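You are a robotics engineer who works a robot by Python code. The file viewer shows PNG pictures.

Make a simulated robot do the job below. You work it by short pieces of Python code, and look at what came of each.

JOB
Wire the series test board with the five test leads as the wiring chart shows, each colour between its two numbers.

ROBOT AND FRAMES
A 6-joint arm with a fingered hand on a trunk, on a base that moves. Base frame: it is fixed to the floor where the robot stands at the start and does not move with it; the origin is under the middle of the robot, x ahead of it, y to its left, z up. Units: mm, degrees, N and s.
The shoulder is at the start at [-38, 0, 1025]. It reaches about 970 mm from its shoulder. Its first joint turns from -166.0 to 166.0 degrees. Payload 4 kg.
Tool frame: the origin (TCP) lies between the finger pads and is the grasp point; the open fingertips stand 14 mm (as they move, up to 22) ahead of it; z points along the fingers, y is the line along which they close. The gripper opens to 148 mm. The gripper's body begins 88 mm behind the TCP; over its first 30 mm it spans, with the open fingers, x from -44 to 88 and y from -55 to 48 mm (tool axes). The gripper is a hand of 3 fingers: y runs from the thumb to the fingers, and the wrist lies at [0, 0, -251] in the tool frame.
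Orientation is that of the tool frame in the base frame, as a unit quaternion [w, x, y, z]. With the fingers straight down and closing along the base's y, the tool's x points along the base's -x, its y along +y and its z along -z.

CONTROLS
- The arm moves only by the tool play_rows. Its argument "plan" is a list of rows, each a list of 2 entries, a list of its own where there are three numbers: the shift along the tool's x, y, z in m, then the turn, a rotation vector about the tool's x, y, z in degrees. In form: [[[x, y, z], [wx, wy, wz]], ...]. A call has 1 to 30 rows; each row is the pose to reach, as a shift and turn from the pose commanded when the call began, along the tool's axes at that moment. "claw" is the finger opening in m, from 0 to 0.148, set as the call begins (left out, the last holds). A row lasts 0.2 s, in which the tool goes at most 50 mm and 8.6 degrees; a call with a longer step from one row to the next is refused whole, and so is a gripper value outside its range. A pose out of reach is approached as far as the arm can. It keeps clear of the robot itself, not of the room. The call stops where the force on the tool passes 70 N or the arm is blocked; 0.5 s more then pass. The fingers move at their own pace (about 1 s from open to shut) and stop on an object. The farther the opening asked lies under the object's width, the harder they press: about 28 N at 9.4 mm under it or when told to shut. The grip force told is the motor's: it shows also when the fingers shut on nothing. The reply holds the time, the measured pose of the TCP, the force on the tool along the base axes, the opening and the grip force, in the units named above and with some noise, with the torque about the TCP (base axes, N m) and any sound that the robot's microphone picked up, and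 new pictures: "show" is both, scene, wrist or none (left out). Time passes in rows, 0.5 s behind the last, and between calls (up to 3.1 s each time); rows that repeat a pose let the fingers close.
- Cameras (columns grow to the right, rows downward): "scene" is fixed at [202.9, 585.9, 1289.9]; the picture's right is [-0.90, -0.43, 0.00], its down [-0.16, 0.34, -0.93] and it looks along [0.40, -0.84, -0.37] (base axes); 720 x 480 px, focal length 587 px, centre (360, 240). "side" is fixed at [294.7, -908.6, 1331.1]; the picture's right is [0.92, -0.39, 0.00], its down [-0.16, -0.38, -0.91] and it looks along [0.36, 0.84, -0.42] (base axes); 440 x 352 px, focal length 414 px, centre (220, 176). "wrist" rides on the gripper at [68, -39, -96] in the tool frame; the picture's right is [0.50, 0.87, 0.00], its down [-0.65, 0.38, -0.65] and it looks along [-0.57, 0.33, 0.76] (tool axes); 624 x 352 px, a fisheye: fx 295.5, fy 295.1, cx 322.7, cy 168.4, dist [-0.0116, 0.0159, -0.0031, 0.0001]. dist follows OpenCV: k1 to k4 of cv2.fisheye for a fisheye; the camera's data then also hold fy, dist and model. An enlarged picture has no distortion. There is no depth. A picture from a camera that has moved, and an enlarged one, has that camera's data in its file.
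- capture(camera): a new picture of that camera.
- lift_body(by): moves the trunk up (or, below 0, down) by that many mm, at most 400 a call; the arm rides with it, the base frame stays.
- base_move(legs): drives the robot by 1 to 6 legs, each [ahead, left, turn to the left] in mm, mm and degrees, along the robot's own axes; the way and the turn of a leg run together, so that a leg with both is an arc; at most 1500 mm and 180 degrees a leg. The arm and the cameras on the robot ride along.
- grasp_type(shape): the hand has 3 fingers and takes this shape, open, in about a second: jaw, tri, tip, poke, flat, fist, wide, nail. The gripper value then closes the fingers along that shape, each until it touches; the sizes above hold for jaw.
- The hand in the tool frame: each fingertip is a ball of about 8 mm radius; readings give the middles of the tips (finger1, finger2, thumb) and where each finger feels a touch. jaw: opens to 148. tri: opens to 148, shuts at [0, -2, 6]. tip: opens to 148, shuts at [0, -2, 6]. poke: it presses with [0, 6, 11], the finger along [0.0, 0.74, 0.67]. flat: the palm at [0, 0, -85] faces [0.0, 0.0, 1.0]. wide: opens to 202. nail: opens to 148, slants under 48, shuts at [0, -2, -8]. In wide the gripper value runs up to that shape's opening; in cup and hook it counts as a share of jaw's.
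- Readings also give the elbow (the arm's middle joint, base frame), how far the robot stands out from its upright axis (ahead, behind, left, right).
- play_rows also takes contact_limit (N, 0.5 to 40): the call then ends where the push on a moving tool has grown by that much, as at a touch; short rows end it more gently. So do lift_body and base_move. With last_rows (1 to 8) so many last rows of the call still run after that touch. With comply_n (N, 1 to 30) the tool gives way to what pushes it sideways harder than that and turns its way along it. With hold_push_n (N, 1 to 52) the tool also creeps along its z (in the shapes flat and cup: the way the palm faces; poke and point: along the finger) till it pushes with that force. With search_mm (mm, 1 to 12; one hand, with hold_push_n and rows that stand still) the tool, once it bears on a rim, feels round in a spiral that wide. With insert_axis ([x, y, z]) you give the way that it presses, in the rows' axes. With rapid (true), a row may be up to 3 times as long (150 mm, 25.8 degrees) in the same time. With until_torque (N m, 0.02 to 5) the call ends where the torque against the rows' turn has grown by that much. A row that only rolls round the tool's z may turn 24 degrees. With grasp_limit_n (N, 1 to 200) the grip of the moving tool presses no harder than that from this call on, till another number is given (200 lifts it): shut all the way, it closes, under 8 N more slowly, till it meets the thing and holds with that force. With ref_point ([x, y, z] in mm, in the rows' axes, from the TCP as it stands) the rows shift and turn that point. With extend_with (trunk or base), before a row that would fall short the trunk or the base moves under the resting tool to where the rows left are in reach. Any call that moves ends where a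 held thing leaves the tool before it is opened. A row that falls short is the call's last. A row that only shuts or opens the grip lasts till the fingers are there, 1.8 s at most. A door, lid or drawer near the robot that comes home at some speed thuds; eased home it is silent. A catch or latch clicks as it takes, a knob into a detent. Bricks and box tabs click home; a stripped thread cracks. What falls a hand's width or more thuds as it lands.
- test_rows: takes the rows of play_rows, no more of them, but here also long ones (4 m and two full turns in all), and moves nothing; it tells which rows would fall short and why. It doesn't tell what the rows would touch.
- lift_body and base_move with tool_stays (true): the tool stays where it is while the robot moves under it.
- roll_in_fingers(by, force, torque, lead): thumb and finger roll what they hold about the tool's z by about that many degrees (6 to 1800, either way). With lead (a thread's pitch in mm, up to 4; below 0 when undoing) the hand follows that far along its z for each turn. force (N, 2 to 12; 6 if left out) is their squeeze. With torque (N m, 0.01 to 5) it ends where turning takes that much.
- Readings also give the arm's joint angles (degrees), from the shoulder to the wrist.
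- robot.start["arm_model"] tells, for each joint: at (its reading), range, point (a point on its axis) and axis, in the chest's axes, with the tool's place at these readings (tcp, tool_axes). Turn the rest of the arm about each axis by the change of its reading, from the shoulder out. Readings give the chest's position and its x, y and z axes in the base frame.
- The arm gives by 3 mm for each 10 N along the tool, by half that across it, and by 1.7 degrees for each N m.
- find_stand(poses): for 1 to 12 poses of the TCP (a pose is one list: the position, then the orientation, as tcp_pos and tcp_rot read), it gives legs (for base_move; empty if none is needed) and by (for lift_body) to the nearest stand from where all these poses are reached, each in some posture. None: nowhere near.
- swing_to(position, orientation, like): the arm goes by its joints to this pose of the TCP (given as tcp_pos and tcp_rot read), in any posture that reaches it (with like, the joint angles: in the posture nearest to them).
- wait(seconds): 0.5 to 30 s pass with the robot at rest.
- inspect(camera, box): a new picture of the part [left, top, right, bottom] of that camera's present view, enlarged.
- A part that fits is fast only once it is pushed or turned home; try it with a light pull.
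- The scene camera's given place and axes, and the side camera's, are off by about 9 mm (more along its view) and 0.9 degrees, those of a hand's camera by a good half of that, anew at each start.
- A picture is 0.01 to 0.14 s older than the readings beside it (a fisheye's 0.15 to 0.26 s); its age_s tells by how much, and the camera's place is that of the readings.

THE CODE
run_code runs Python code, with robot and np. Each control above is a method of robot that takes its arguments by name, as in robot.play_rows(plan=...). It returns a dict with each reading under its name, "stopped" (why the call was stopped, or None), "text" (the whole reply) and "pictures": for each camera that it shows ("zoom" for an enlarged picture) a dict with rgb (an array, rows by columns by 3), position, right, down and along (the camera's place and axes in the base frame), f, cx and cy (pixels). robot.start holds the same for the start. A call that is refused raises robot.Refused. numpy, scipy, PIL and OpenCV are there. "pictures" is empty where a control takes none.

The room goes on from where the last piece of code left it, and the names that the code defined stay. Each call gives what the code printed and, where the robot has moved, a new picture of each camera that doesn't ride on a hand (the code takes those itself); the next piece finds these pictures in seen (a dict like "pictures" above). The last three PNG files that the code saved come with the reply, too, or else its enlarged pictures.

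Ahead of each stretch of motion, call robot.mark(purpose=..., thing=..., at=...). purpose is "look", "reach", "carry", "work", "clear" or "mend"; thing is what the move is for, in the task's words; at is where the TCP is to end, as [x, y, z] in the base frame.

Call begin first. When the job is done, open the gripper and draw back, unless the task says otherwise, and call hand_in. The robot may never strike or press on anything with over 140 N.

Request:
begin()

```text
The code runs in /workdir/runs/start0.
time: 0.0
tcp_pos: [221.0, -359.8, 1153.9]
tcp_rot: [0.0, 0.001, 1.0, 0.001]
ft_force: [0.3, 0.1, -1.1]
wrist_torque: [0.02, 0.0, 0.02]
width: 147.7
grip_force: 0.1
shape: jaw
fingertips: [[71.6, 41.0, 5.9], [-70.8, 40.8, 6.0], [-0.7, -82.1, 6.5]]
joint angles: [63.1, 3.3, 0.0, 84.8, 9.7, 87.0, -153.2]
elbow: [57.2, -53.3, 1384.5]
trunk travel left (down, up): [-175.0, 142.0]
robot x, y, heading: [-1.6, 1.0, -0.2]
stands out: [303.0, 313.0, 359.0, 451.0]
chest position: [-67.9, 0.9, 1030.2]
chest axes: [[0.9823, 0.0, -0.1875], [0.0, 1.0, 0.0], [0.1875, 0.0, 0.9823]]
at 0 s; pictures: scene, side
```

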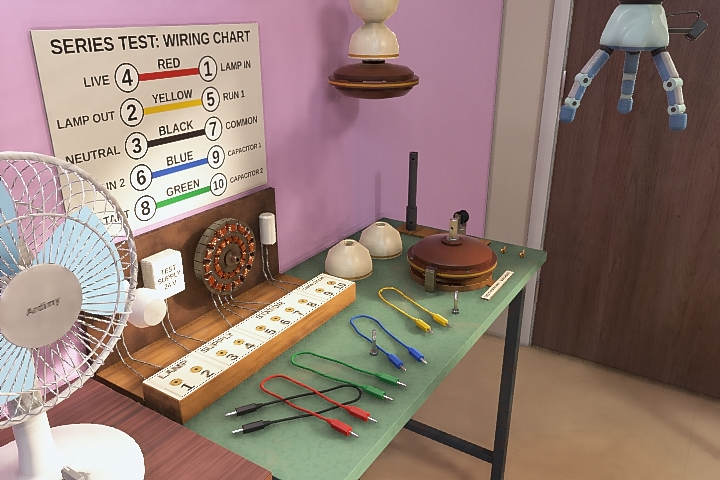

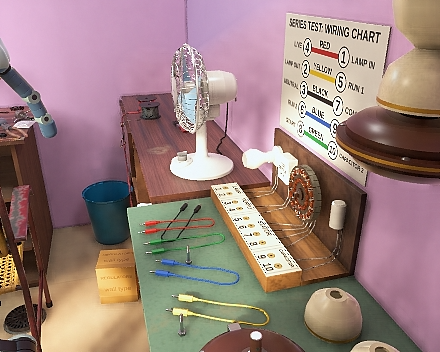

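```python
import numpy as np, json
from PIL import Image
print(robot.start.keys())
print(robot.start['text'])
print(robot.start['arm_model'])
for k,v in robot.start['pictures'].items():
    print(k,{a:(b if a!='rgb' else b.shape) for a,b in v.items()})
def sv(p,n): Image.fromarray(np.asarray(p['rgb']).astype(np.uint8)).save(n)
r=robot.inspect(camera='scene',box=[20,20,290,240]); sv(r['pictures']['zoom'],'z1.png')
r=robot.inspect(camera='scene',box=[130,260,370,420]); sv(r['pictures']['zoom'],'z2.png')
print({a:(b if a!='rgb' else b.shape) for a,b in r['pictures']['zoom'].items()})
r=robot.inspect(camera='scene',box=[210,280,470,450]); sv(r['pictures']['zoom'],'z3.png')
```

```text
dict_keys(['stopped', 'text', 'time', 'tcp_pos', 'tcp_rot', 'ft_force', 'wrist_torque', 'width', 'grip_force', 'shape', 'fingertips', 'joint angles', 'elbow', 'trunk travel left (down, up)', 'robot x, y, heading', 'stands out', 'chest position', 'chest axes', 'pictures', 'arm_model'])
time: 0.0
tcp_pos: [221.0, -359.8, 1153.9]
tcp_rot: [0.0, 0.001, 1.0, 0.001]
ft_force: [0.3, 0.1, -1.1]
wrist_torque: [0.02, 0.0, 0.02]
width: 147.7
grip_force: 0.1
shape: jaw
fingertips: [[71.6, 41.0, 5.9], [-70.8, 40.8, 6.0], [-0.7, -82.1, 6.5]]
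joint angles: [63.1, 3.3, 0.0, 84.8, 9.7, 87.0, -153.2]
elbow: [57.2, -53.3, 1384.5]
trunk travel left (down, up): [-175.0, 142.0]
robot x, y, heading: [-1.6, 1.0, -0.2]
stands out: [303.0, 313.0, 359.0, 451.0]
chest position: [-67.9, 0.9, 1030.2]
chest axes: [[0.9823, 0.0, -0.1875], [0.0, 1.0, 0.0], [0.1875, 0.0, 0.9823]]
{'at': [63.09, 3.35, 0.0, 84.77, 9.67, 86.97, -153.2], 'range': [[-164.0, 164.0], [-84.0, 118.0], [0.0, 0.0], [2.0, 147.0], [-164.0, 164.0], [-115.0, 115.0], [-172.0, 172.0]], 'point': [[30.0, 0.0, -167.5], [30.0, 0.0, 0.0], [33.0, -5.9, 112.1], [57.1, -53.4, 371.5], [106.6, -150.8, 413.2], [212.9, -360.2, 420.9], [226.0, -360.2, 352.1]], 'axis': [[0.0, 0.0, -1.0], [0.8917, 0.4527, 0.0], [0.0, 0.0, 0.0], [0.8917, 0.4527, 0.0], [0.4524, -0.8912, 0.0328], [0.8765, 0.4511, 0.1679], [0.1881, 0.0, -0.9822]], 'slides': [False, False, False, False, False, False, False], 'tcp': [260.0, -360.2, 174.7], 'tool_axes': [[-0.9822, -0.0002, -0.1881], [-0.0002, 1.0, 0.0], [0.1881, 0.0, -0.9822]]}
scene {'position': array([ 202.9,  585.9, 1289.9]), 'right': array([-0.9019, -0.4319,  0.    ]), 'down': array([-0.1605,  0.335 , -0.9284]), 'along': array([ 0.401 , -0.8374, -0.3715]), 'f': 586.8, 'cx': 360.0, 'cy': 240.0, 'age_s': 0.04, 'rgb': (480, 720, 3)}
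wrist {'position': array([ 151.5, -399.4, 1249.9]), 'right': array([-0.5006,  0.8656, -0.0015]), 'down': array([0.6539, 0.3792, 0.6546]), 'along': array([ 0.5672,  0.3267, -0.756 ]), 'f': 295.5, 'cx': 322.7, 'cy': 168.4, 'fy': 295.1, 'dist': array([-0.0116,  0.0159, -0.0031,  0.0001]), 'model': 'fisheye', 'age_s': 0.233, 'rgb': (352, 624, 3)}
side {'position': array([ 294.7, -908.6, 1331.1]), 'right': array([ 0.92  , -0.3919,  0.    ]), 'down': array([-0.1636, -0.3839, -0.9088]), 'along': array([ 0.3562,  0.8361, -0.4173]), 'f': 413.7, 'cx': 220.0, 'cy': 176.0, 'age_s': 0.024, 'rgb': (352, 440, 3)}
{'position': array([ 202.9,  585.9, 1289.9]), 'right': array([-0.9019, -0.4319,  0.    ]), 'down': array([-0.1605,  0.335 , -0.9284]), 'along': array([ 0.401 , -0.8374, -0.3715]), 'f': 1760.4, 'cx': 690.0, 'cy': -60.0, 'age_s': 0.04, 'rgb': (480, 720, 3)}
at 0 s; pictures: z1.png, z2.png, z3.png
```

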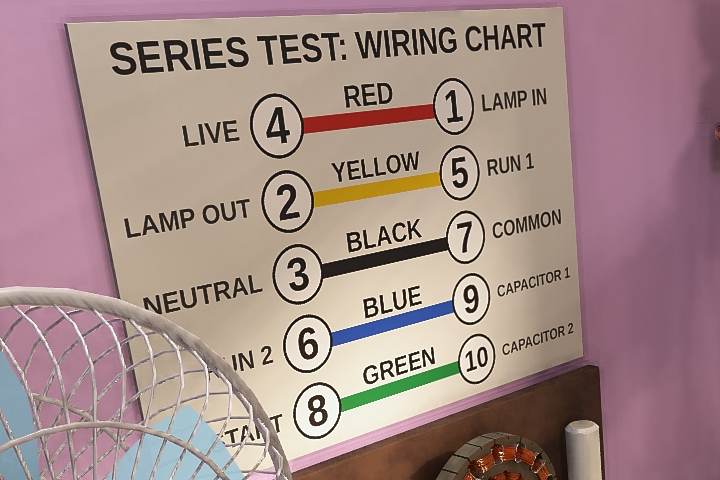

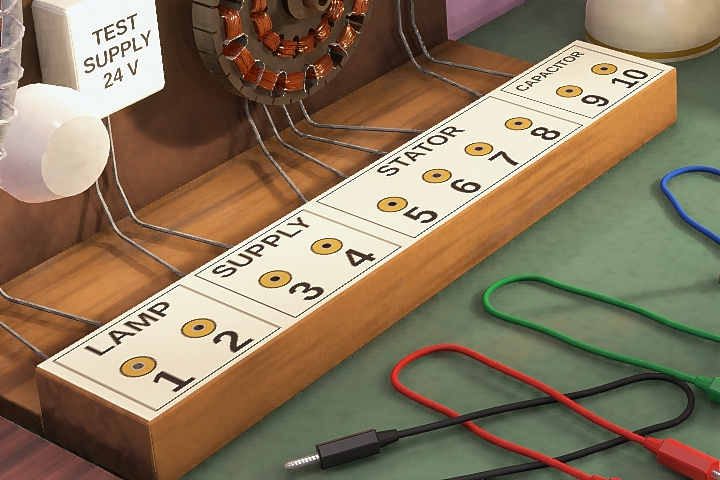

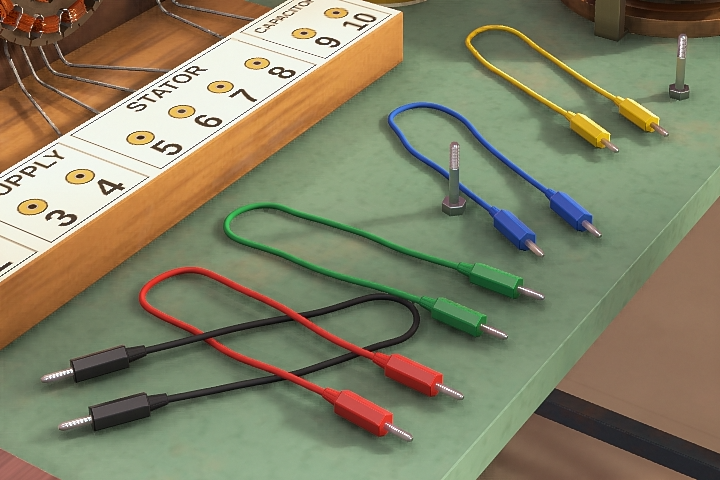

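```python
Z={}
def insp(cam,box,name):
    r=robot.inspect(camera=cam,box=box); p=r['pictures']['zoom']; Z[name]=p; sv(p,name+'.png'); print(name,p['f'],p['cx'],p['cy'],p['rgb'].shape); return p
insp('side',[200,175,320,295],'s1')
insp('side',[130,190,240,278],'s2')
insp('side',[140,250,280,350],'s3')
```

```text
s1 1213.5 102.7 2.9 (352, 440, 3)
s2 1654.7 360.0 -56.0 (352, 440, 3)
s3 1300.1 251.4 -201.1 (352, 440, 3)
at 0 s; pictures: s1.png, s2.png, s3.png
```

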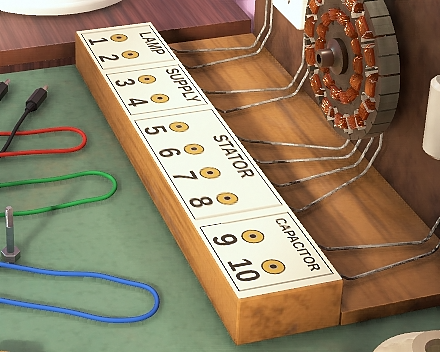

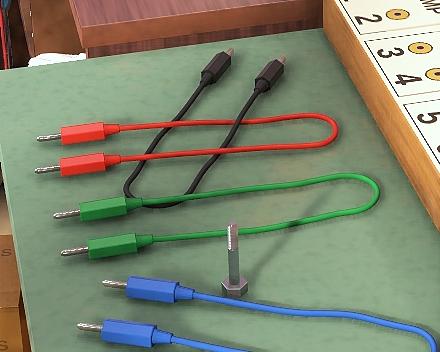

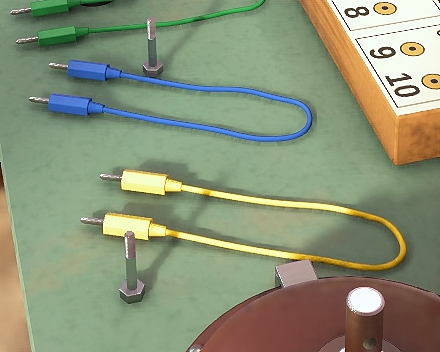

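```python
insp('scene',[215,375,335,455],'a1')
insp('scene',[310,360,430,440],'a2')
insp('scene',[350,295,470,375],'a3')
```

```text
a1 3520.8 870.0 -810.0 (480, 720, 3)
a2 3520.8 300.0 -720.0 (480, 720, 3)
a3 3520.8 60.0 -330.0 (480, 720, 3)
at 0 s; pictures: a1.png, a2.png, a3.png
```

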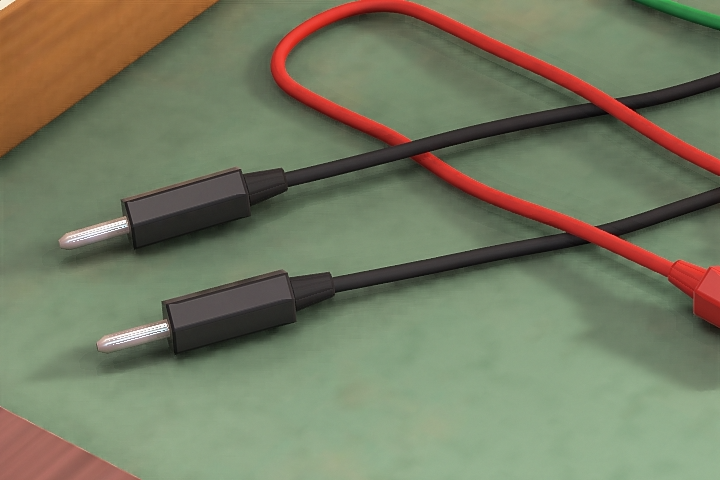

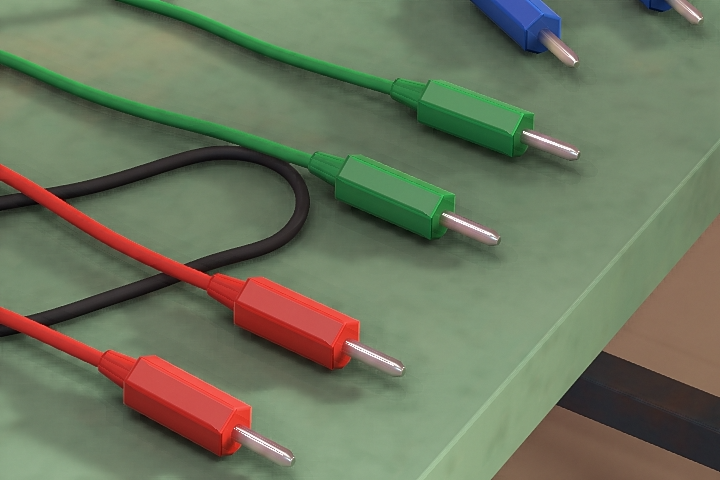

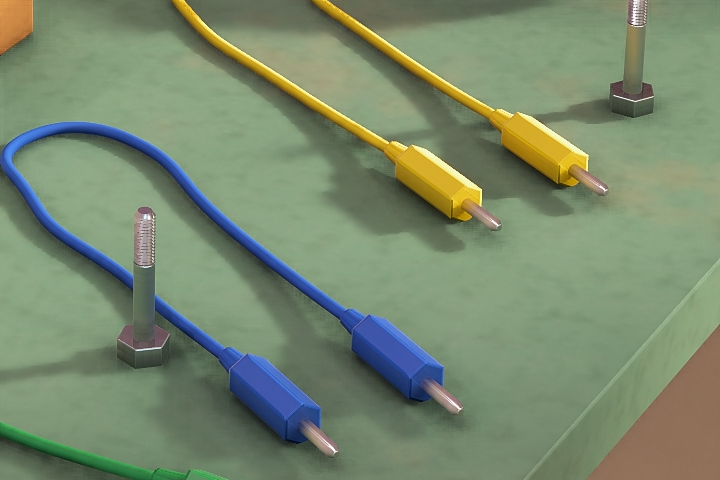

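```python
insp('scene',[140,325,260,405],'b1')
insp('scene',[240,270,360,350],'b2')
r=robot.capture(camera='wrist'); sv(r['pictures']['wrist'],'w0.png')
```

```text
b1 3520.8 1320.0 -510.0 (480, 720, 3)
b2 3520.8 720.0 -180.0 (480, 720, 3)
at 0 s; pictures: b1.png, b2.png, w0.png
```

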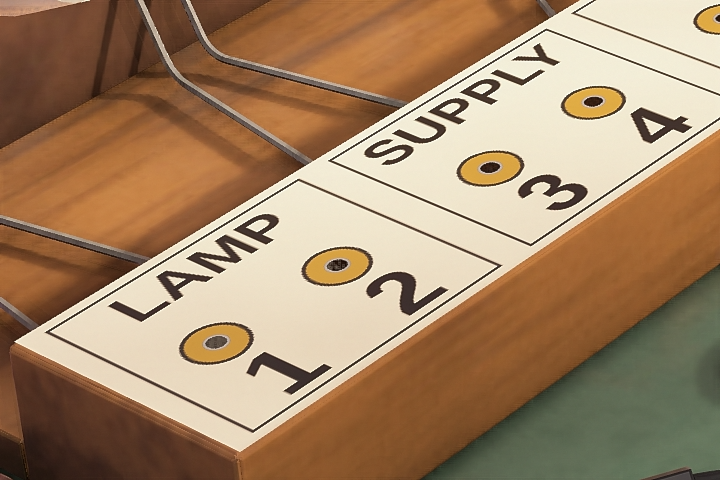

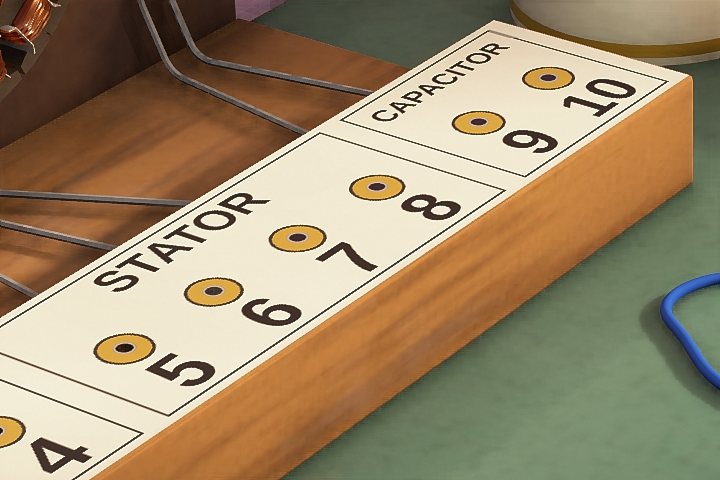

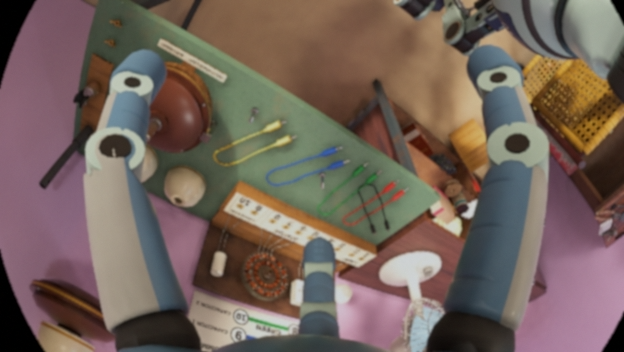

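```python
insp('side',[205,178,278,236],'c1')
insp('side',[230,225,303,283],'c2')
insp('side',[135,196,208,254],'c3')
```

```text
c1 2493.4 90.4 -10.8 (352, 440, 3)
c2 2493.4 -60.3 -294.1 (352, 440, 3)
c3 2493.4 512.3 -119.3 (352, 440, 3)
at 0 s; pictures: c1.png, c2.png, c3.png
```

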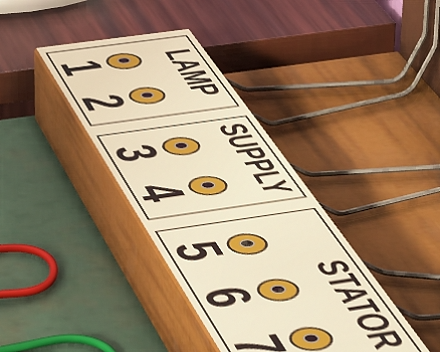

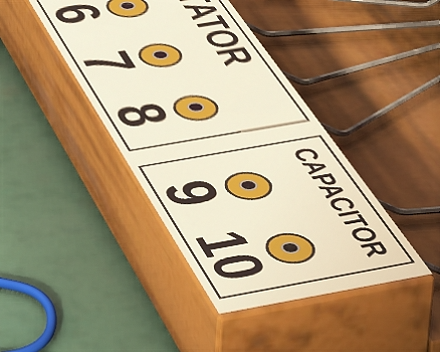

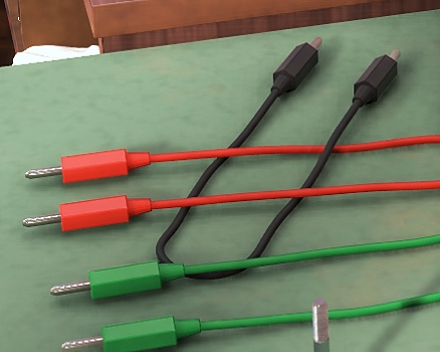

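```python
insp('side',[138,232,211,290],'c4')
insp('side',[160,284,233,342],'c5')
insp('wrist',[200,90,440,280],'w1')
print({a:(b if a!='rgb' else b.shape) for a,b in Z['w1'].items()})
```

```text
c4 2493.4 494.2 -336.3 (352, 440, 3)
c5 2493.4 361.6 -649.8 (352, 440, 3)
w1 686.0 319.8 265.5 (624, 624, 3)
{'position': array([ 151.5, -399.4, 1249.9]), 'right': array([-0.5006,  0.8656, -0.0015]), 'down': array([0.6539, 0.3792, 0.6546]), 'along': array([ 0.5672,  0.3267, -0.756 ]), 'f': 686.0, 'cx': 319.8, 'cy': 265.5, 'age_s': 0.233, 'rgb': (624, 624, 3)}
at 0 s; pictures: c4.png, c5.png, w1.png
```

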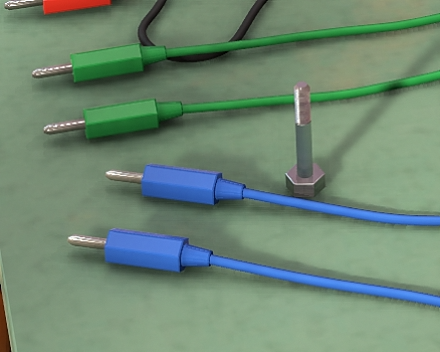

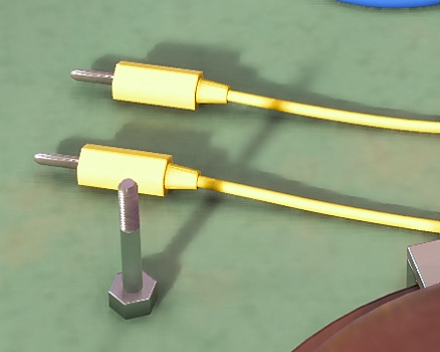

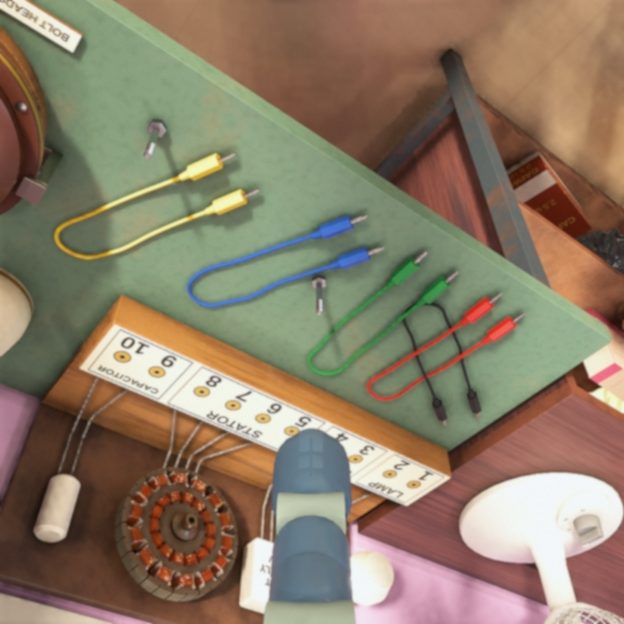

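```python
from scipy.spatial.transform import Rotation as Ro
from scipy.optimize import least_squares
obs=[]
def add(img,cam,d):
    for k,v in d.items(): obs.append((img,cam,k,np.array(v,float)))
add('b1','scene',{'S1':(216.5,342.5),'S2':(337,265.5),'S3':(490,167.5),'S4':(593,102)})
add('b2','scene',{'S5':(125,348),'S6':(213.5,291),'S7':(297,238),'S8':(376.5,187),'S9':(478.5,122),'S10':(548,78)})
add('c1','side',{'S1':(123.5,61),'S2':(147,95.5),'S3':(181.5,146),'S4':(208,185),'S5':(247,243.5),'S6':(278,289.5),'S7':(311,338)})
add('c2','side',{'S8':(195,107),'S9':(248,186),'S10':(290,248)})
add('w1','wrist',{'S10':(122,356),'S9':(157,372),'S8':(202,392),'S7':(233,405),'S6':(263,418),'S5':(291,431),'S3':(356,459),'S2':(390,474),'S1':(414,484),
 'yBt':(234,155),'yAt':(259,191),'bBt':(368,215),'bAt':(384,248),'gBt':(426,252),'gAt':(458,272),'rBt':(500,294),'rAt':(524,314),'kBt':(479,421),'kAt':(445,425),'bolt2':(147,156),'bolt1':(320,312)})
add('a1','scene',{'kAt':(59,243),'kAe':(287,178),'kBt':(97,346),'kBe':(333,283)})
add('a2','scene',{'rAt':(294,460),'rAe':(104,361),'rBt':(404,370),'rBe':(213,284),'gAt':(500,239),'gAe':(312,162),'gBt':(579,154),'gBe':(394,88)})
add('a3','scene',{'bAt':(336,453),'bAe':(224,356),'bBt':(460,411),'bBe':(346,317),'yAt':(499,227),'yAe':(389,149),'yBt':(606,191),'yBe':(494,117),'bolt1':(145,211)})
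add('c3','side',{'kAt':(396,51),'kAe':(357,102),'kBt':(319,39),'kBe':(275,91),'rAt':(24,175),'rAe':(150,158),'rBt':(23,222),'rBe':(151,205)})
add('c4','side',{'gAt':(32,74),'gAe':(166,53),'gBt':(43,130),'gBe':(183,108),'bAt':(106,174),'bAe':(244,192),'bBt':(68,240),'bBe':(211,258),'bolt1':(302,87)})
add('c5','side',{'yAt':(71,75),'yAe':(228,94),'yBt':(35,158),'yBe':(198,180),'bolt2':(127,184)})
def camR(p): return np.array([p['right'],p['down'],p['along']]).T
def projp(p,X,corr=None):
    R=camR(p); c=np.array(p['position'],float)
    if corr is not None:
        c=c+R@corr[:3]; R=R@Ro.from_rotvec(np.radians(corr[3:])).as_matrix()
    q=(np.asarray(X)-c)@R
    return np.stack([p['cx']+p['f']*q[...,0]/q[...,2],p['cy']+p['f']*q[...,1]/q[...,2]],-1)
names=sorted({o[2] for o in obs})
cams=['scene','side','wrist']
def res(x):
    C={c:x[6*i:6*i+6] for i,c in enumerate(cams)}
    P=dict(zip(names,x[20:].reshape(-1,3)))
    r=[]
    for img,cam,k,uv in obs: r+=list((projp(Z[img],P[k],C[cam])-uv)/1.0)
    for c in cams:
        s=0.55 if c=='wrist' else 1
        r+=list(C[c][:3]/(np.array([5,5,8])*s))+list(C[c][3:]/(0.55*s))
    for k in names:
        if k[0]=='S': r.append((P[k][2]-x[18])/0.2)
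        elif k[:4]!='bolt': r.append((P[k][2]-x[19])/0.7)
    return np.array(r)
x0=np.r_[np.zeros(18),870,830,np.tile([600,-100,850],len(names))]
s=least_squares(res,x0)
x=s.x; CC={c:x[6*i:6*i+6] for i,c in enumerate(cams)}; P=dict(zip(names,x[20:].reshape(-1,3)))
np.set_printoptions(precision=2,suppress=True,linewidth=150)
print(CC,x[18:20],np.sqrt(np.mean(s.fun**2)))
for k in names: print(k,P[k])
for k in ['kA','kB','rA','rB','gA','gB','bA','bB','yA','yB']:
    d=P[k+'t']-P[k+'e']; print(k,np.linalg.norm(d),np.degrees(np.arctan2(d[1],d[0])))
cov=np.linalg.inv(s.jac.T@s.jac); print(np.sqrt(np.diag(cov))[:26])
```

```text
{'scene': array([ 3.34, -3.61, -2.86,  0.13,  0.3 , -0.07]), 'side': array([ 3.52,  5.85,  1.6 ,  0.16,  0.02, -0.  ]), 'wrist': array([1.21, 0.98, 0.33, 0.15, 0.12, 0.3 ])} [800.24 766.13] 0.45158042997188086
S1 [731.36  66.32 800.21]
S10 [ 683.79 -312.19  800.25]
S2 [726.77  28.96 800.19]
S3 [720.42 -22.46 800.21]
S4 [715.72 -59.78 800.22]
S5 [ 709.13 -111.28  800.24]
S6 [ 704.49 -148.64  800.24]
S7 [ 699.82 -185.86  800.23]
S8 [ 694.98 -223.23  800.31]
S9 [ 688.51 -274.78  800.27]
bAe [ 509.68 -178.42  765.83]
bAt [ 465.41 -148.23  766.13]
bBe [ 486.76 -211.05  765.99]
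bBt [ 442.67 -180.88  765.89]
bolt1 [ 533.58 -177.88  805.26]
bolt2 [ 453.38 -372.41  806.23]
gAe [508.93 -79.2  766.5 ]
gAt [455.5  -71.8  765.85]
gBe [ 503.98 -118.    765.84]
gBt [ 450.45 -111.61  766.14]
kAe [618.42  20.35 767.07]
kAt [653.28  61.84 765.88]
kBe [588.17  46.61 766.18]
kBt [623.58  87.18 766.19]
rAe [519.6   10.19 766.83]
rAt [466.7   20.13 765.65]
rBe [509.89 -26.05 766.3 ]
rBt [457.08 -17.83 765.87]
yAe [ 508.77 -304.63  766.12]
yAt [ 464.19 -275.64  766.07]
yBe [ 486.59 -337.6   766.01]
yBt [ 442.23 -308.74  766.32]
kA 54.19664744856169 49.9606111039546
kB 53.8488859914628 48.88686818638547
rA 53.843222739272335 169.3629163991199
rB 53.44144616082783 171.15236037482217
gA 53.942216084146175 172.12061424270038
gB 53.905817421237124 173.18896618144672
bA 53.582430748005116 145.71506169115557
bB 53.424522321933246 145.62416947800492
yA 53.17902735728197 146.96658316024846
yB 52.924573922576975 146.9558127608982
[4.1  3.69 6.26 0.14 0.2  0.16 3.67 2.9  4.87 0.1  0.19 0.18 2.41 2.37 3.41 0.19 0.21 0.18 3.92 3.96 4.41 4.3  3.92 4.09 3.41 3.92]
at 0 s; pictures: none, as the robot has not moved
```

```python
S0=robot.start['pictures']
def ray(p,uv,corr=None):
    R=camR(p); c=np.array(p['position'],float)
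    if corr is not None:
        c=c+R@corr[:3]; R=R@Ro.from_rotvec(np.radians(corr[3:])).as_matrix()
    d=R@np.array([(uv[0]-p['cx'])/p['f'],(uv[1]-p['cy'])/p['f'],1]); return c,d/np.linalg.norm(d)
def tri(rays):
    A=np.zeros((3,3));b=np.zeros(3)
    for c,d in rays:
        M=np.eye(3)-np.outer(d,d);A+=M;b+=M@c
    X=np.linalg.solve(A,b); return X,[round(float(np.linalg.norm(np.cross(X-c,d))),1) for c,d in rays]
def onz(r,z): c,d=r; return c+d*(z-c[2])/d[2]
def t2(a,b): return tri([ray(S0['scene'],a,CC['scene']),ray(S0['side'],b,CC['side'])])
for n,a,b in [('bulb',(148,307),(252,160)),('hub',(234,258),(300,192)),('cap',(267,228),(338,213)),('fan',(38,305),(183,87)),('hang',(373,80),(420,140)),('supply',(166,272),(289,165)),('backtopR',(274,187),(368,204)),('cup1',(349,243),(332,293)),('motor top',(455,222),(256,336))]:
    print(n,*t2(a,b))
for n,a,z in [('tableFR',(546,252),760),('tableF',(357,480),760),('boardFL',(180,401),800),('boardFR',(355,283),800),('boardBL',(143,381),800),('boardBR',(323,273),800)]:
    print(n,onz(ray(S0['scene'],a,CC['scene']),z))
for n,a,z in [('tableFL',(127,208),760),('tableF',(150,350),760)]:
    print(n,onz(ray(S0['side'],a,CC['side']),z))
# top-down rectified view
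import cv2
def topdown(p,corr,z,xr=(380,860),yr=(-480,200),s=1.5):
    xs=np.arange(xr[1],xr[0],-1/s); ys=np.arange(yr[1],yr[0],-1/s)
    X,Y=np.meshgrid(xs,ys,indexing='ij')
    uv=projp(p,np.stack([X,Y,np.full_like(X,z)],-1),corr).astype(np.float32)
    im=cv2.remap(np.asarray(p['rgb']).astype(np.uint8),uv[...,0]-.5,uv[...,1]-.5,cv2.INTER_CUBIC)
    for gx in range(int(np.ceil(xr[0]/50))*50,xr[1],50):
        v=int((xr[1]-gx)*s); cv2.line(im,(0,v),(12,v),(255,255,255),1); cv2.putText(im,str(gx),(14,v+4),0,0.4,(255,255,255),1)
    for gy in range(int(np.ceil(yr[0]/50))*50,yr[1],50):
        u=int((yr[1]-gy)*s); cv2.line(im,(u,im.shape[0]-12),(u,im.shape[0]),(255,255,255),1); cv2.putText(im,str(gy),(u-14,im.shape[0]-16),0,0.4,(255,255,255),1)
    return im
p=insp('scene',[190,260,490,460],'tmp')
Image.fromarray(topdown(p,CC['scene'],762)).save('td.png')
p=insp('scene',[540,0,720,140],'hand')
p=insp('scene',[335,385,395,445],'pl')
```

```text
bulb [798.11  34.87 888.65] [0.7, 0.7]
hub [ 811.22 -182.4   882.77] [3.9, 3.9]
cap [ 823.62 -309.21  892.3 ] [1.0, 1.0]
fan [ 678.84  277.09 1044.62] [8.9, 8.9]
hang [ 713.41 -563.78 1153.34] [0.7, 0.7]
supply [854.62 -61.58 897.32] [4.1, 4.1]
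backtopR [ 841.22 -373.65  949.47] [6.5, 6.5]
cup1 [ 713.04 -449.32  827.68] [0.8, 0.8]
motor top [ 511.63 -532.78  881.53] [2.2, 2.2]
tableFR [ 346.79 -751.35  760.  ]
tableF [438.57  84.97 760.  ]
boardFL [697.25  97.12 800.  ]
boardFR [ 642.94 -332.36  800.  ]
boardBL [775.65  84.25 800.  ]
boardBR [ 720.39 -345.75  800.  ]
tableFL [457.84 132.29 760.  ]
tableF [ 391.76 -384.49  760.  ]
tmp 1408.3 408.0 -48.0 (480, 720, 3)
hand 2011.9 -514.3 822.9 (480, 720, 3)
pl 4694.3 320.0 -1160.0 (480, 720, 3)
at 0 s; pictures: td.png, hand.png, pl.png
```

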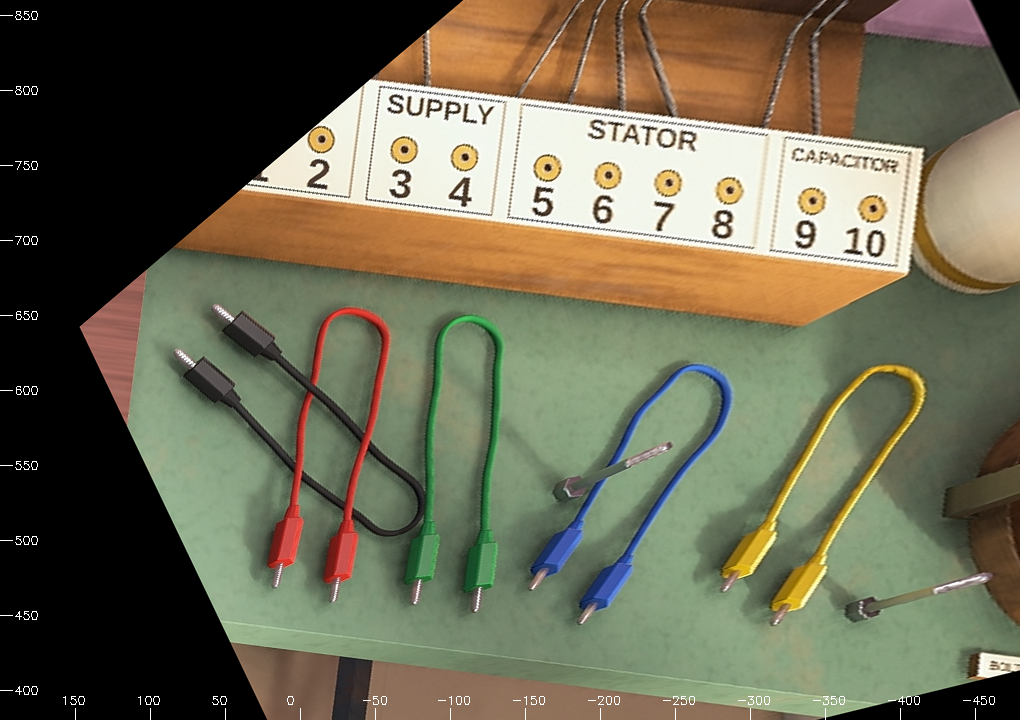

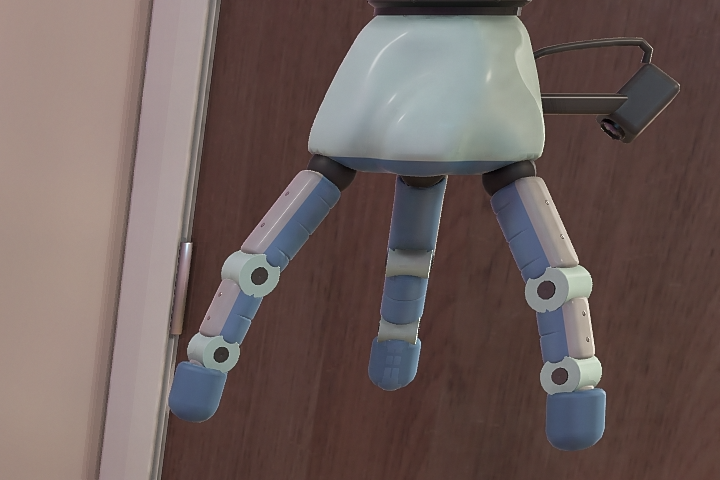

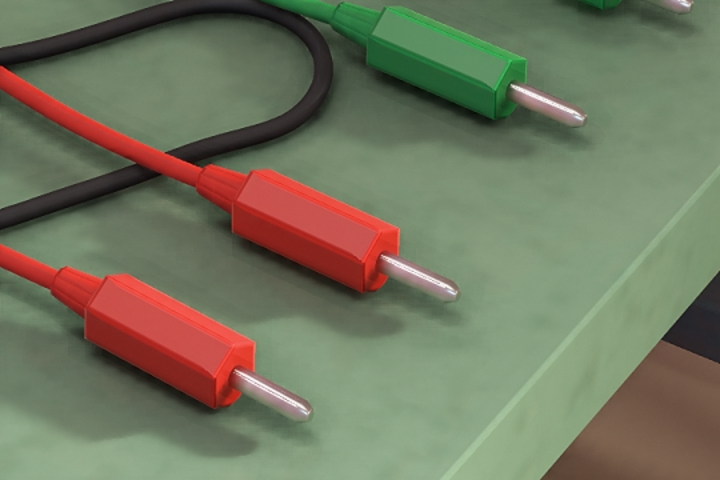

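```python
AM=robot.start['arm_model']
q0=np.array(AM['at']); PT=np.array(AM['point']); AX=np.array(AM['axis']); RG=np.array(AM['range'])
def fk(q,pts=False):
    R=np.eye(3); t=np.zeros(3); out=[]
    for i in range(7):
        out.append(R@PT[i]+t)
        if i==2: continue
        Ri=Ro.from_rotvec(AX[i]/np.linalg.norm(AX[i])*np.radians(q[i]-q0[i])).as_matrix()
        t=t+R@(PT[i]-Ri@PT[i]); R=R@Ri
    p=R@np.array(AM['tcp'])+t; Rt=R@np.array(AM['tool_axes']).T
    return (p,Rt,np.array(out)) if pts else (p,Rt)
st=robot.start
def chest(r): return np.array(r['chest position']),np.array(r['chest axes']).T
def q2R(q): return Ro.from_quat([q[1],q[2],q[3],q[0]]).as_matrix()
def R2q(R): x=Ro.from_matrix(R).as_quat(); return [x[3],x[0],x[1],x[2]]
cp,cR=chest(st)
p,R,pts=fk(q0,True); print(cp+cR@p, cR@R, (cp+pts@cR.T))
idx=[0,1,3,4,5,6]
def ik(p,R,ch,qi):
    cp,cR=ch; pc=cR.T@(np.array(p)-cp); Rc=cR.T@R
    def f(v):
        q=np.zeros(7); q[idx]=v; a,B=fk(q)
        return np.r_[a-pc,200*Ro.from_matrix(B.T@Rc).as_rotvec()]
    s=least_squares(f,np.array(qi,float)[idx],method='lm'); q=np.zeros(7); q[idx]=s.x
    return q,np.linalg.norm(s.fun)
def pickR(yaw,th):
    a=np.array([np.cos(np.radians(yaw)),np.sin(np.radians(yaw)),0]); th=np.radians(th)
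    z=np.sin(th)*a+np.cos(th)*np.array([0,0,-1.]); y=-np.cos(th)*a+np.sin(th)*np.array([0,0,-1.])
    return np.array([np.cross(y,z),y,z]).T
for dx,dz in [(0,0),(100,0),(100,100),(150,100),(200,100),(200,0)]:
    ch=(cp+[dx,0,dz],cR); print('--',dx,dz)
    for k in ['rB','yB','kA']:
        d=P[k+'t']-P[k+'e']; yaw=np.degrees(np.arctan2(d[1],d[0]))
        q,e=ik(P[k+'e']+d/54*14,pickR(yaw,45),ch,[0,40,0,60,0,80,-90]); print(k,q,round(e,1))
    for k in ['S1','S10']:
      for th in (0,-30):
        q,e=ik(P[k]+[0,0,25],pickR(173,th),ch,[0,40,0,60,0,60,-90]); print(k,th,q,round(e,1))
```

```text
[ 220.25 -359.3  1153.06] [[-1. -0.  0.]
 [-0.  1.  0.]
 [-0.  0. -1.]] [[ -69.84    0.9   860.04]
 [ -38.43    0.9  1024.58]
 [ -14.47   -5.   1134.13]
 [  57.85  -52.5  1384.42]
 [ 114.29 -149.9  1416.1 ]
 [ 220.15 -359.3  1403.73]
 [ 220.12 -359.3  1333.69]]
-- 0 0
rB [  4.18  71.95   0.    28.71   4.26 113.45   4.5 ] 0.0
yB [ 32.92  79.13   0.    12.1    5.69 114.68  -0.49] 47.9
kA [  10.73   45.14    0.     88.9   -99.96  -40.5  -127.19] 0.0
S1 0 [-5.01 69.62  0.   12.1  -0.95 80.48 11.96] 31.5
S1 -30 [ -7.29  47.01   0.    64.12 -16.67  29.88  26.21] 0.0
S10 0 [ 24.1   70.61   0.    12.1    4.47  78.36 -16.93] 40.6
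S10 -30 [ 27.02  51.31   0.    57.39  24.74  35.17 -35.39] 0.0
-- 100 0
rB [ 4.85 50.87  0.   75.11  3.54 88.23  2.14] 0.0
yB [ 37.01  71.72   0.    33.8    2.29 110.74  -6.22] 0.0
kA [  12.95   36.7     0.    111.04  -85.68  -41.25 -148.27] 0.0
S1 0 [-5.76 48.76  0.   54.5  -1.18 65.99 13.14] 0.0
S1 -30 [ -8.62  33.2    0.    92.89 -33.38  16.65  44.95] 0.0
S10 0 [ 27.49  55.73   0.    42.58   5.22  72.15 -21.68] 0.0
S10 -30 [ 31.52  38.15   0.    85.56  43.33  24.8  -58.98] 0.0
-- 100 100
rB [ 4.7  62.96  0.   68.45  3.64 82.8   1.91] 0.0
yB [ 36.12  89.78   0.    12.1    2.93 113.58  -5.11] 3.6
kA [  12.46   50.72    0.    105.28  -76.04  -42.34 -160.58] 0.0
S1 0 [-5.6  57.22  0.   54.59 -1.24 57.45 13.17] 0.0
S1 -30 [  -8.32   44.19    0.     91.45 -243.71   -9.91  255.81] 0.0
S10 0 [ 26.78  63.85   0.    42.7    5.4   63.88 -21.76] 0.0
S10 -30 [  30.56   48.61    0.     84.11 -119.3   -18.58  103.01] 0.0
-- 150 100
rB [ 5.1  57.55  0.   82.79  3.53 73.89  1.06] 0.0
yB [38.53 74.46  0.   46.59  1.24 95.25 -8.15] 0.0
kA [  13.83   48.72    0.    114.73  -70.    -44.98 -170.71] 0.0
S1 0 [-6.04 48.94  0.   72.7  -1.53 47.63 13.96] 0.0
S1 -30 [ -9.12  39.73   0.   102.9   75.44  -9.71 -62.16] 0.0
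S10 0 [ 28.73  54.67   0.    62.87   6.47  53.14 -25.19] 0.0
S10 -30 [  33.19   44.54    0.     94.74  259.42  -18.06 -278.68] 0.0
-- 200 100
rB [ 5.56 53.53  0.   94.85  3.43 65.89  0.25] 0.0
yB [ 41.24  68.1    0.    62.46  -0.37  85.77 -10.42] 0.0
kA [  15.54   47.66    0.    123.37  -65.17  -48.22 -180.15] 0.0
S1 0 [-6.56 42.68  0.   86.82 -1.91 39.78 14.92] 0.0
S1 -30 [-10.1   36.03   0.   113.27  48.45 -13.44 -33.82] 0.0
S10 0 [ 30.95  48.45   0.    77.06   7.78  45.46 -28.97] 0.0
S10 -30 [ 36.25  41.29   0.   104.02 -85.01 -19.65  62.33] 0.0
-- 200 0
rB [  5.76  40.39   0.   100.61   3.16  73.26   0.58] 0.0
yB [ 42.35  56.08   0.    69.58  -1.03  90.65 -11.35] 0.0
kA [  16.31   31.16    0.    129.65  -75.11  -44.91 -166.82] 0.0
S1 0 [-6.78 32.75  0.   86.76 -1.66 49.77 14.73] 0.0
S1 -30 [-10.51  22.84   0.   114.72 105.02 -10.65 -91.11] 0.0
S10 0 [ 31.88  39.14   0.    76.99   6.96  54.86 -28.44] 0.0
S10 -30 [ 37.55  29.27   0.   105.41  66.63  22.26 -88.47] 0.0
at 0 s; pictures: none, as the robot has not moved
```

```python
insp('wrist',[330,0,624,200],'w2')
insp('side',[0,0,200,352],'s4')
insp('wrist',[130,0,420,150],'w3')
```

```text
w2 269.5 45.9 577.7 (624, 624, 3)
s4 413.7 220.0 176.0 (352, 440, 3)
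w3 489.2 433.9 517.2 (624, 624, 3)
at 0 s; pictures: w2.png, s4.png, w3.png
```

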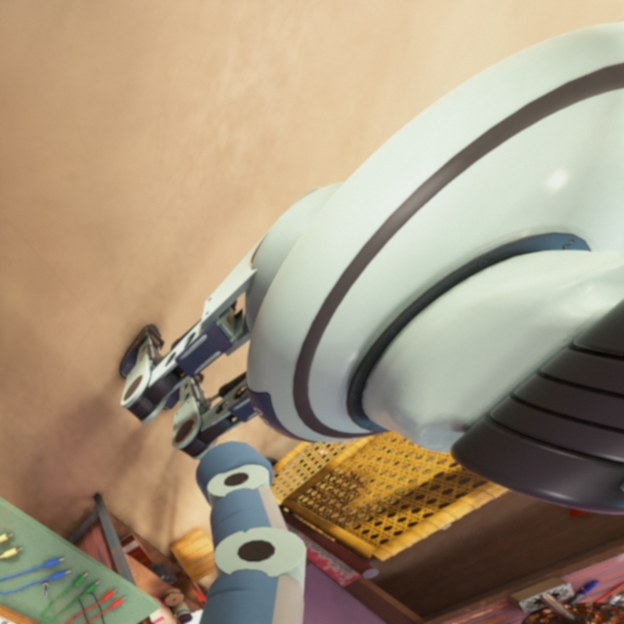

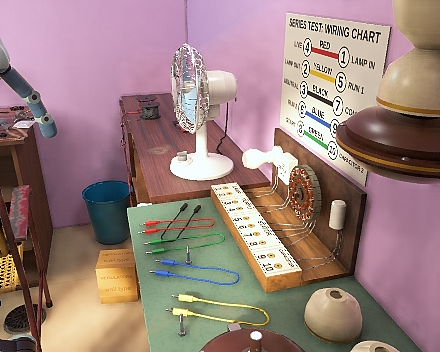

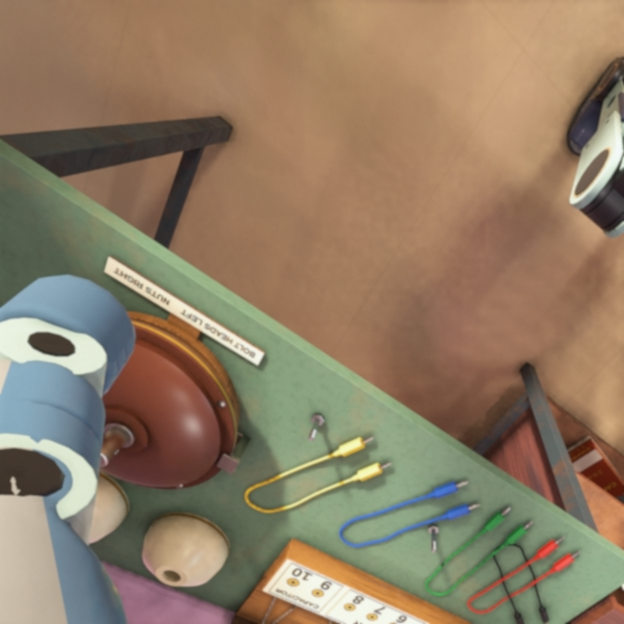

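```python
robot.mark(purpose='reach',thing='red test lead',at=[361,-420,1154])
r=robot.base_move(legs=[[140,-60,0]])
print(r['text']); last=r
print({a:(b if a!='rgb' else b.shape) for a,b in r['pictures']['scene'].items()})
```

```text
time: 1.7
tcp_pos: [361.4, -418.7, 1153.6]
tcp_rot: [0.0, 0.0, 1.0, 0.001]
ft_force: [0.7, -0.2, 0.5]
wrist_torque: [0.02, 0.01, -0.02]
width: 147.7
grip_force: 0.2
shape: jaw
fingertips: [[71.6, 41.0, 5.9], [-70.8, 40.8, 6.0], [-0.7, -82.1, 6.5]]
joint angles: [63.1, 3.4, 0.0, 84.8, 9.7, 87.0, -153.2]
elbow: [197.8, -112.3, 1386.1]
trunk travel left (down, up): [-175.0, 142.0]
robot x, y, heading: [139.3, -56.4, 0.2]
stands out: [304.0, 313.0, 358.0, 451.0]
chest position: [71.6, -59.5, 1030.4]
chest axes: [[0.9822, 0.0018, -0.1878], [-0.0018, 1.0, 0.0002], [0.1878, 0.0001, 0.9822]]
{'position': array([ 202.9,  585.9, 1289.9]), 'right': array([-0.9 , -0.43,  0.  ]), 'down': array([-0.16,  0.34, -0.93]), 'along': array([ 0.4 , -0.84, -0.37]), 'f': 586.8, 'cx': 360.0, 'cy': 240.0, 'age_s': 0.023, 'rgb': (480, 720, 3)}
at 2 s; pictures: scene, side
```

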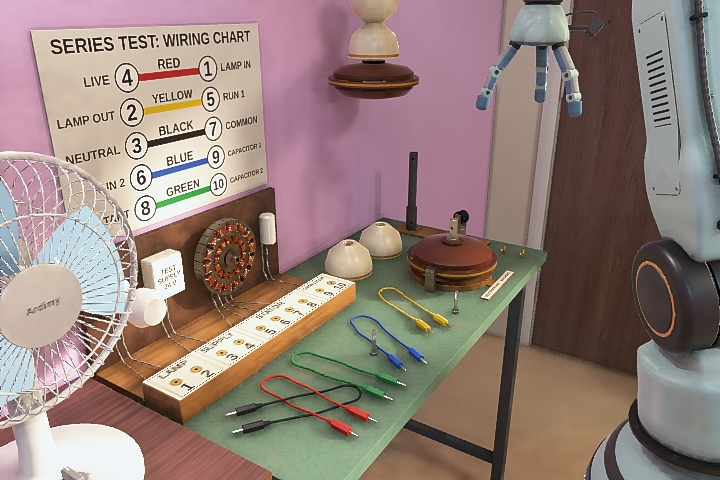

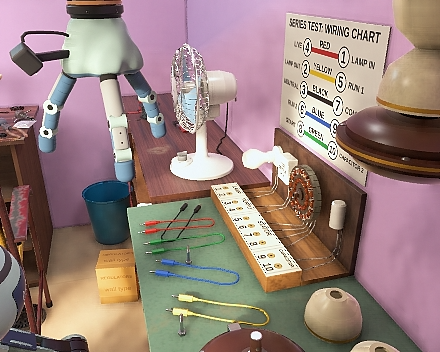

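```python
ST={}
def state(r): return dict(p=np.array(r['tcp_pos'],float),R=q2R(r['tcp_rot']),tips=np.array(r['fingertips'],float))
ST['t1']=state(last)
def tipsW(s): return s['p']+s['tips']@s['R'].T
def overlay(name,pts,corr,rad=8,out=None,scale=1):
    p=Z[name]; im=np.ascontiguousarray(np.asarray(p['rgb']).astype(np.uint8)).copy()
    if scale!=1: im=cv2.resize(im,None,fx=scale,fy=scale,interpolation=cv2.INTER_CUBIC)
    for X in pts:
        uv=projp(p,X,corr); d=np.dot(np.array(X)-p['position'],p['along'])
        c=(int((uv[0]*scale-.5)*16),int((uv[1]*scale-.5)*16))
        cv2.circle(im,c,int(rad*p['f']/d*16*scale),(255,0,255),1,cv2.LINE_AA,4); cv2.circle(im,c,16,(255,255,0),-1,cv2.LINE_AA,4)
    Image.fromarray(im).save((out or name)+'.png')
insp('scene',[468,50,588,130],'h1'); overlay('h1',tipsW(ST['t1']),CC['scene'])
insp('side',[30,85,180,205],'h2'); overlay('h2',tipsW(ST['t1']),CC['side'],scale=2)
insp('wrist',[270,20,500,230],'w4')
print(projp(Z['h1'],tipsW(ST['t1']),CC['scene']),projp(Z['h2'],tipsW(ST['t1']),CC['side']))
```

```text
h1 3520.8 -648.0 1140.0 (480, 720, 3)
h2 1213.5 557.3 266.9 (352, 440, 3)
w4 648.4 128.1 440.7 (624, 624, 3)
[[643.64 362.38]
 [ 93.55 324.32]
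 [434.67 285.58]] [[ 49.72 171.07]
 [375.18 130.5 ]
 [277.51 253.53]]
at 2 s; pictures: h1.png, h2.png, w4.png
```

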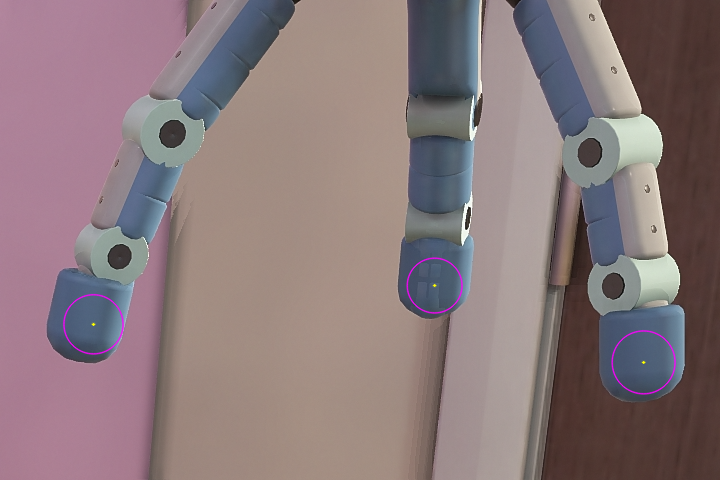

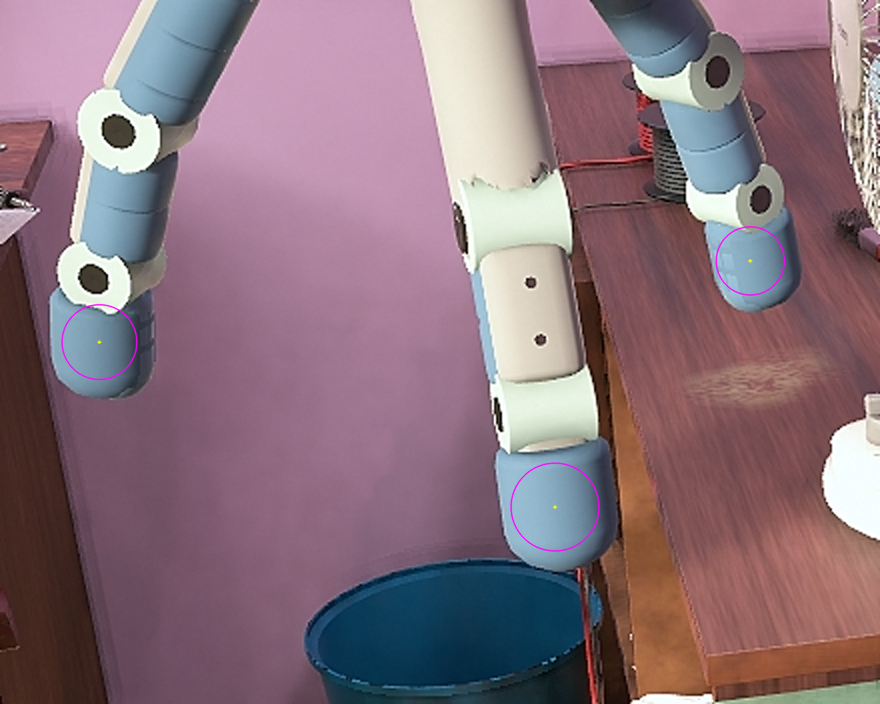

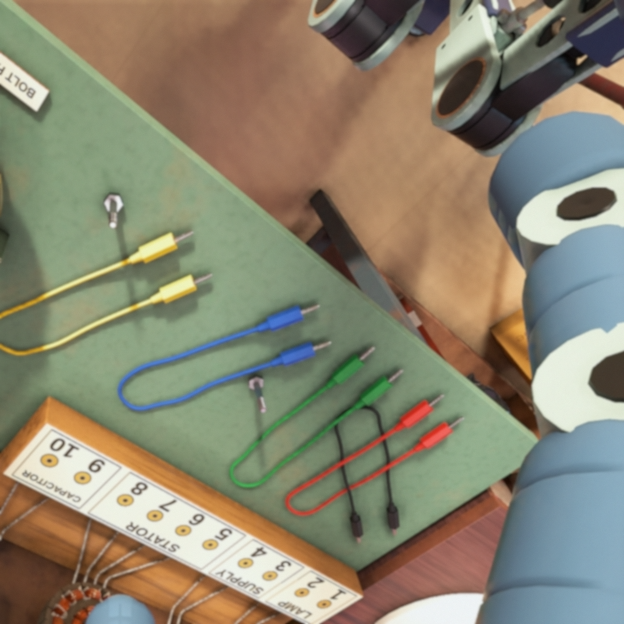

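```python
from scipy.spatial.transform import Slerp, RotationSpline
from scipy.interpolate import CubicSpline, PchipInterpolator
CMD={'p':np.array(last['tcp_pos'],float),'R':q2R(last['tcp_rot'])}
def dense(way,n=400):
    ps=np.array([w[0] for w in way],float); Rs=Ro.from_matrix(np.array([w[1] for w in way]))
    seg=[max(np.linalg.norm(ps[i+1]-ps[i])/45,np.degrees((Rs[i].inv()*Rs[i+1]).magnitude())/7.8,1e-3) for i in range(len(ps)-1)]
    t=np.r_[0,np.cumsum(seg)]; u=np.linspace(0,t[-1],n)
    if len(ps)==2: return np.array([np.interp(u,t,ps[:,k]) for k in range(3)]).T,Slerp(t,Rs)(u)
    pp=PchipInterpolator(t,ps)(u)
    qs=Rs.as_quat()
    for i in range(1,len(qs)):
        if qs[i]@qs[i-1]<0: qs[i]*=-1
    return pp,Ro.from_quat(PchipInterpolator(t,qs)(u))
def sample(way,v=42,w=7.8,ease=True):
    pp,RR=dense(way)
    c=np.maximum(np.linalg.norm(np.diff(pp,axis=0),axis=1)/v,np.degrees((RR[:-1].inv()*RR[1:]).magnitude())/w)
    s=np.r_[0,np.cumsum(c+1e-9)]; L=s[-1]
    if ease and L>1.2:
        n=int(np.ceil(L+1.3)); wts=np.ones(n); wts[0]=0.55; wts[-1]=0.35
        if n>3: wts[-2]=0.8
    else:
        n=max(1,int(np.ceil(L))); wts=np.ones(n)
    tt=np.cumsum(wts)/wts.sum()*L
    ii=np.interp(tt,s,np.arange(len(s))); sl=Slerp(np.arange(len(s)),RR)
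    return [(np.array([np.interp(i,np.arange(len(s)),pp[:,k]) for k in range(3)]),sl(min(i,len(s)-1)).as_matrix()) for i in ii]
def rows(poses):
    p0,R0=CMD['p'],CMD['R']
    return [[list(map(float,R0.T@(p-p0)/1000)),list(map(float,np.degrees(Ro.from_matrix(R0.T@R).as_rotvec())))] for p,R in poses]
def simq(poses,verbose=True):
    q=np.array(last['joint angles']); ch=chest(last); out=[]
    for p,R in poses:
        q,e=ik(p,R,ch,q); out.append(np.r_[q[idx],e])
    out=np.array(out)
    if verbose: print('n',len(poses),'qmin',out.min(0),'qmax',out.max(0),'maxstep',np.abs(np.diff(out,axis=0)).max(0) if len(out)>1 else '')
    return out
def play(poses,quiet=False,**kw):
    global last
    r=robot.play_rows(plan=rows(poses),**kw); last=r
    if r['stopped'] is None and not any(k in kw for k in ('hold_push_n','comply_n')):
        CMD['p'],CMD['R']=np.array(poses[-1][0],float),np.array(poses[-1][1])
    else: sync()
    if not quiet: print(r['text'])
    print('cmd-meas',CMD['p']-np.array(r['tcp_pos']),np.degrees(Ro.from_matrix(CMD['R']@q2R(r['tcp_rot']).T).as_rotvec()))
    return r
def sync():
    R=q2R(last['tcp_rot']); F=R.T@np.array(last['ft_force'])
    CMD['p']=np.array(last['tcp_pos'],float)-R@(F*np.array([.15,.15,.3])); CMD['R']=R
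def cur(): return (CMD['p'].copy(),CMD['R'].copy())
UP=np.array([0,0,1.])
def grasp_pose(tip,end,th=45,st=38,h=768.3,fy=8.2):
    a=np.array(tip)-np.array(end); a[2]=0; a/=np.linalg.norm(a)
    R=pickR(np.degrees(np.arctan2(a[1],a[0])),th)
    c=np.array(tip)-a*st; c[2]=h
    return c-R@np.array([0,fy,6]),R
gp,gR=grasp_pose(P['rBt'],P['rBe']); print(gp)
pre=(gp+[0,0,55],gR)
mid=(np.array([440,-190,990.]),Slerp([0,1],Ro.from_matrix([CMD['R'],gR]))(0.6).as_matrix())
ps=sample([cur(),mid,pre]); o=simq(ps); print(o[-1])
print(robot.test_rows(plan=rows(ps))['text'])
```

```text
[493.09 -23.43 778.34]
n 16 qmin [  -0.79   -2.81   87.37  -11.08   79.9  -146.7     0.  ] qmax [ 60.18  38.18 104.25   7.55  86.65   6.63   0.  ] maxstep [ 6.23  5.15  4.56  4.09  2.74 13.43  0.  ]
[-0.79 38.18 88.94  6.76 86.65  6.63  0.  ]
every row is in reach
fingertips at the last pose, as now bent (base frame): [[527.0, 42.0, 799.0], [505.0, -99.0, 799.0], [430.0, -15.0, 886.0]]
at 2 s; pictures: scene, side
```

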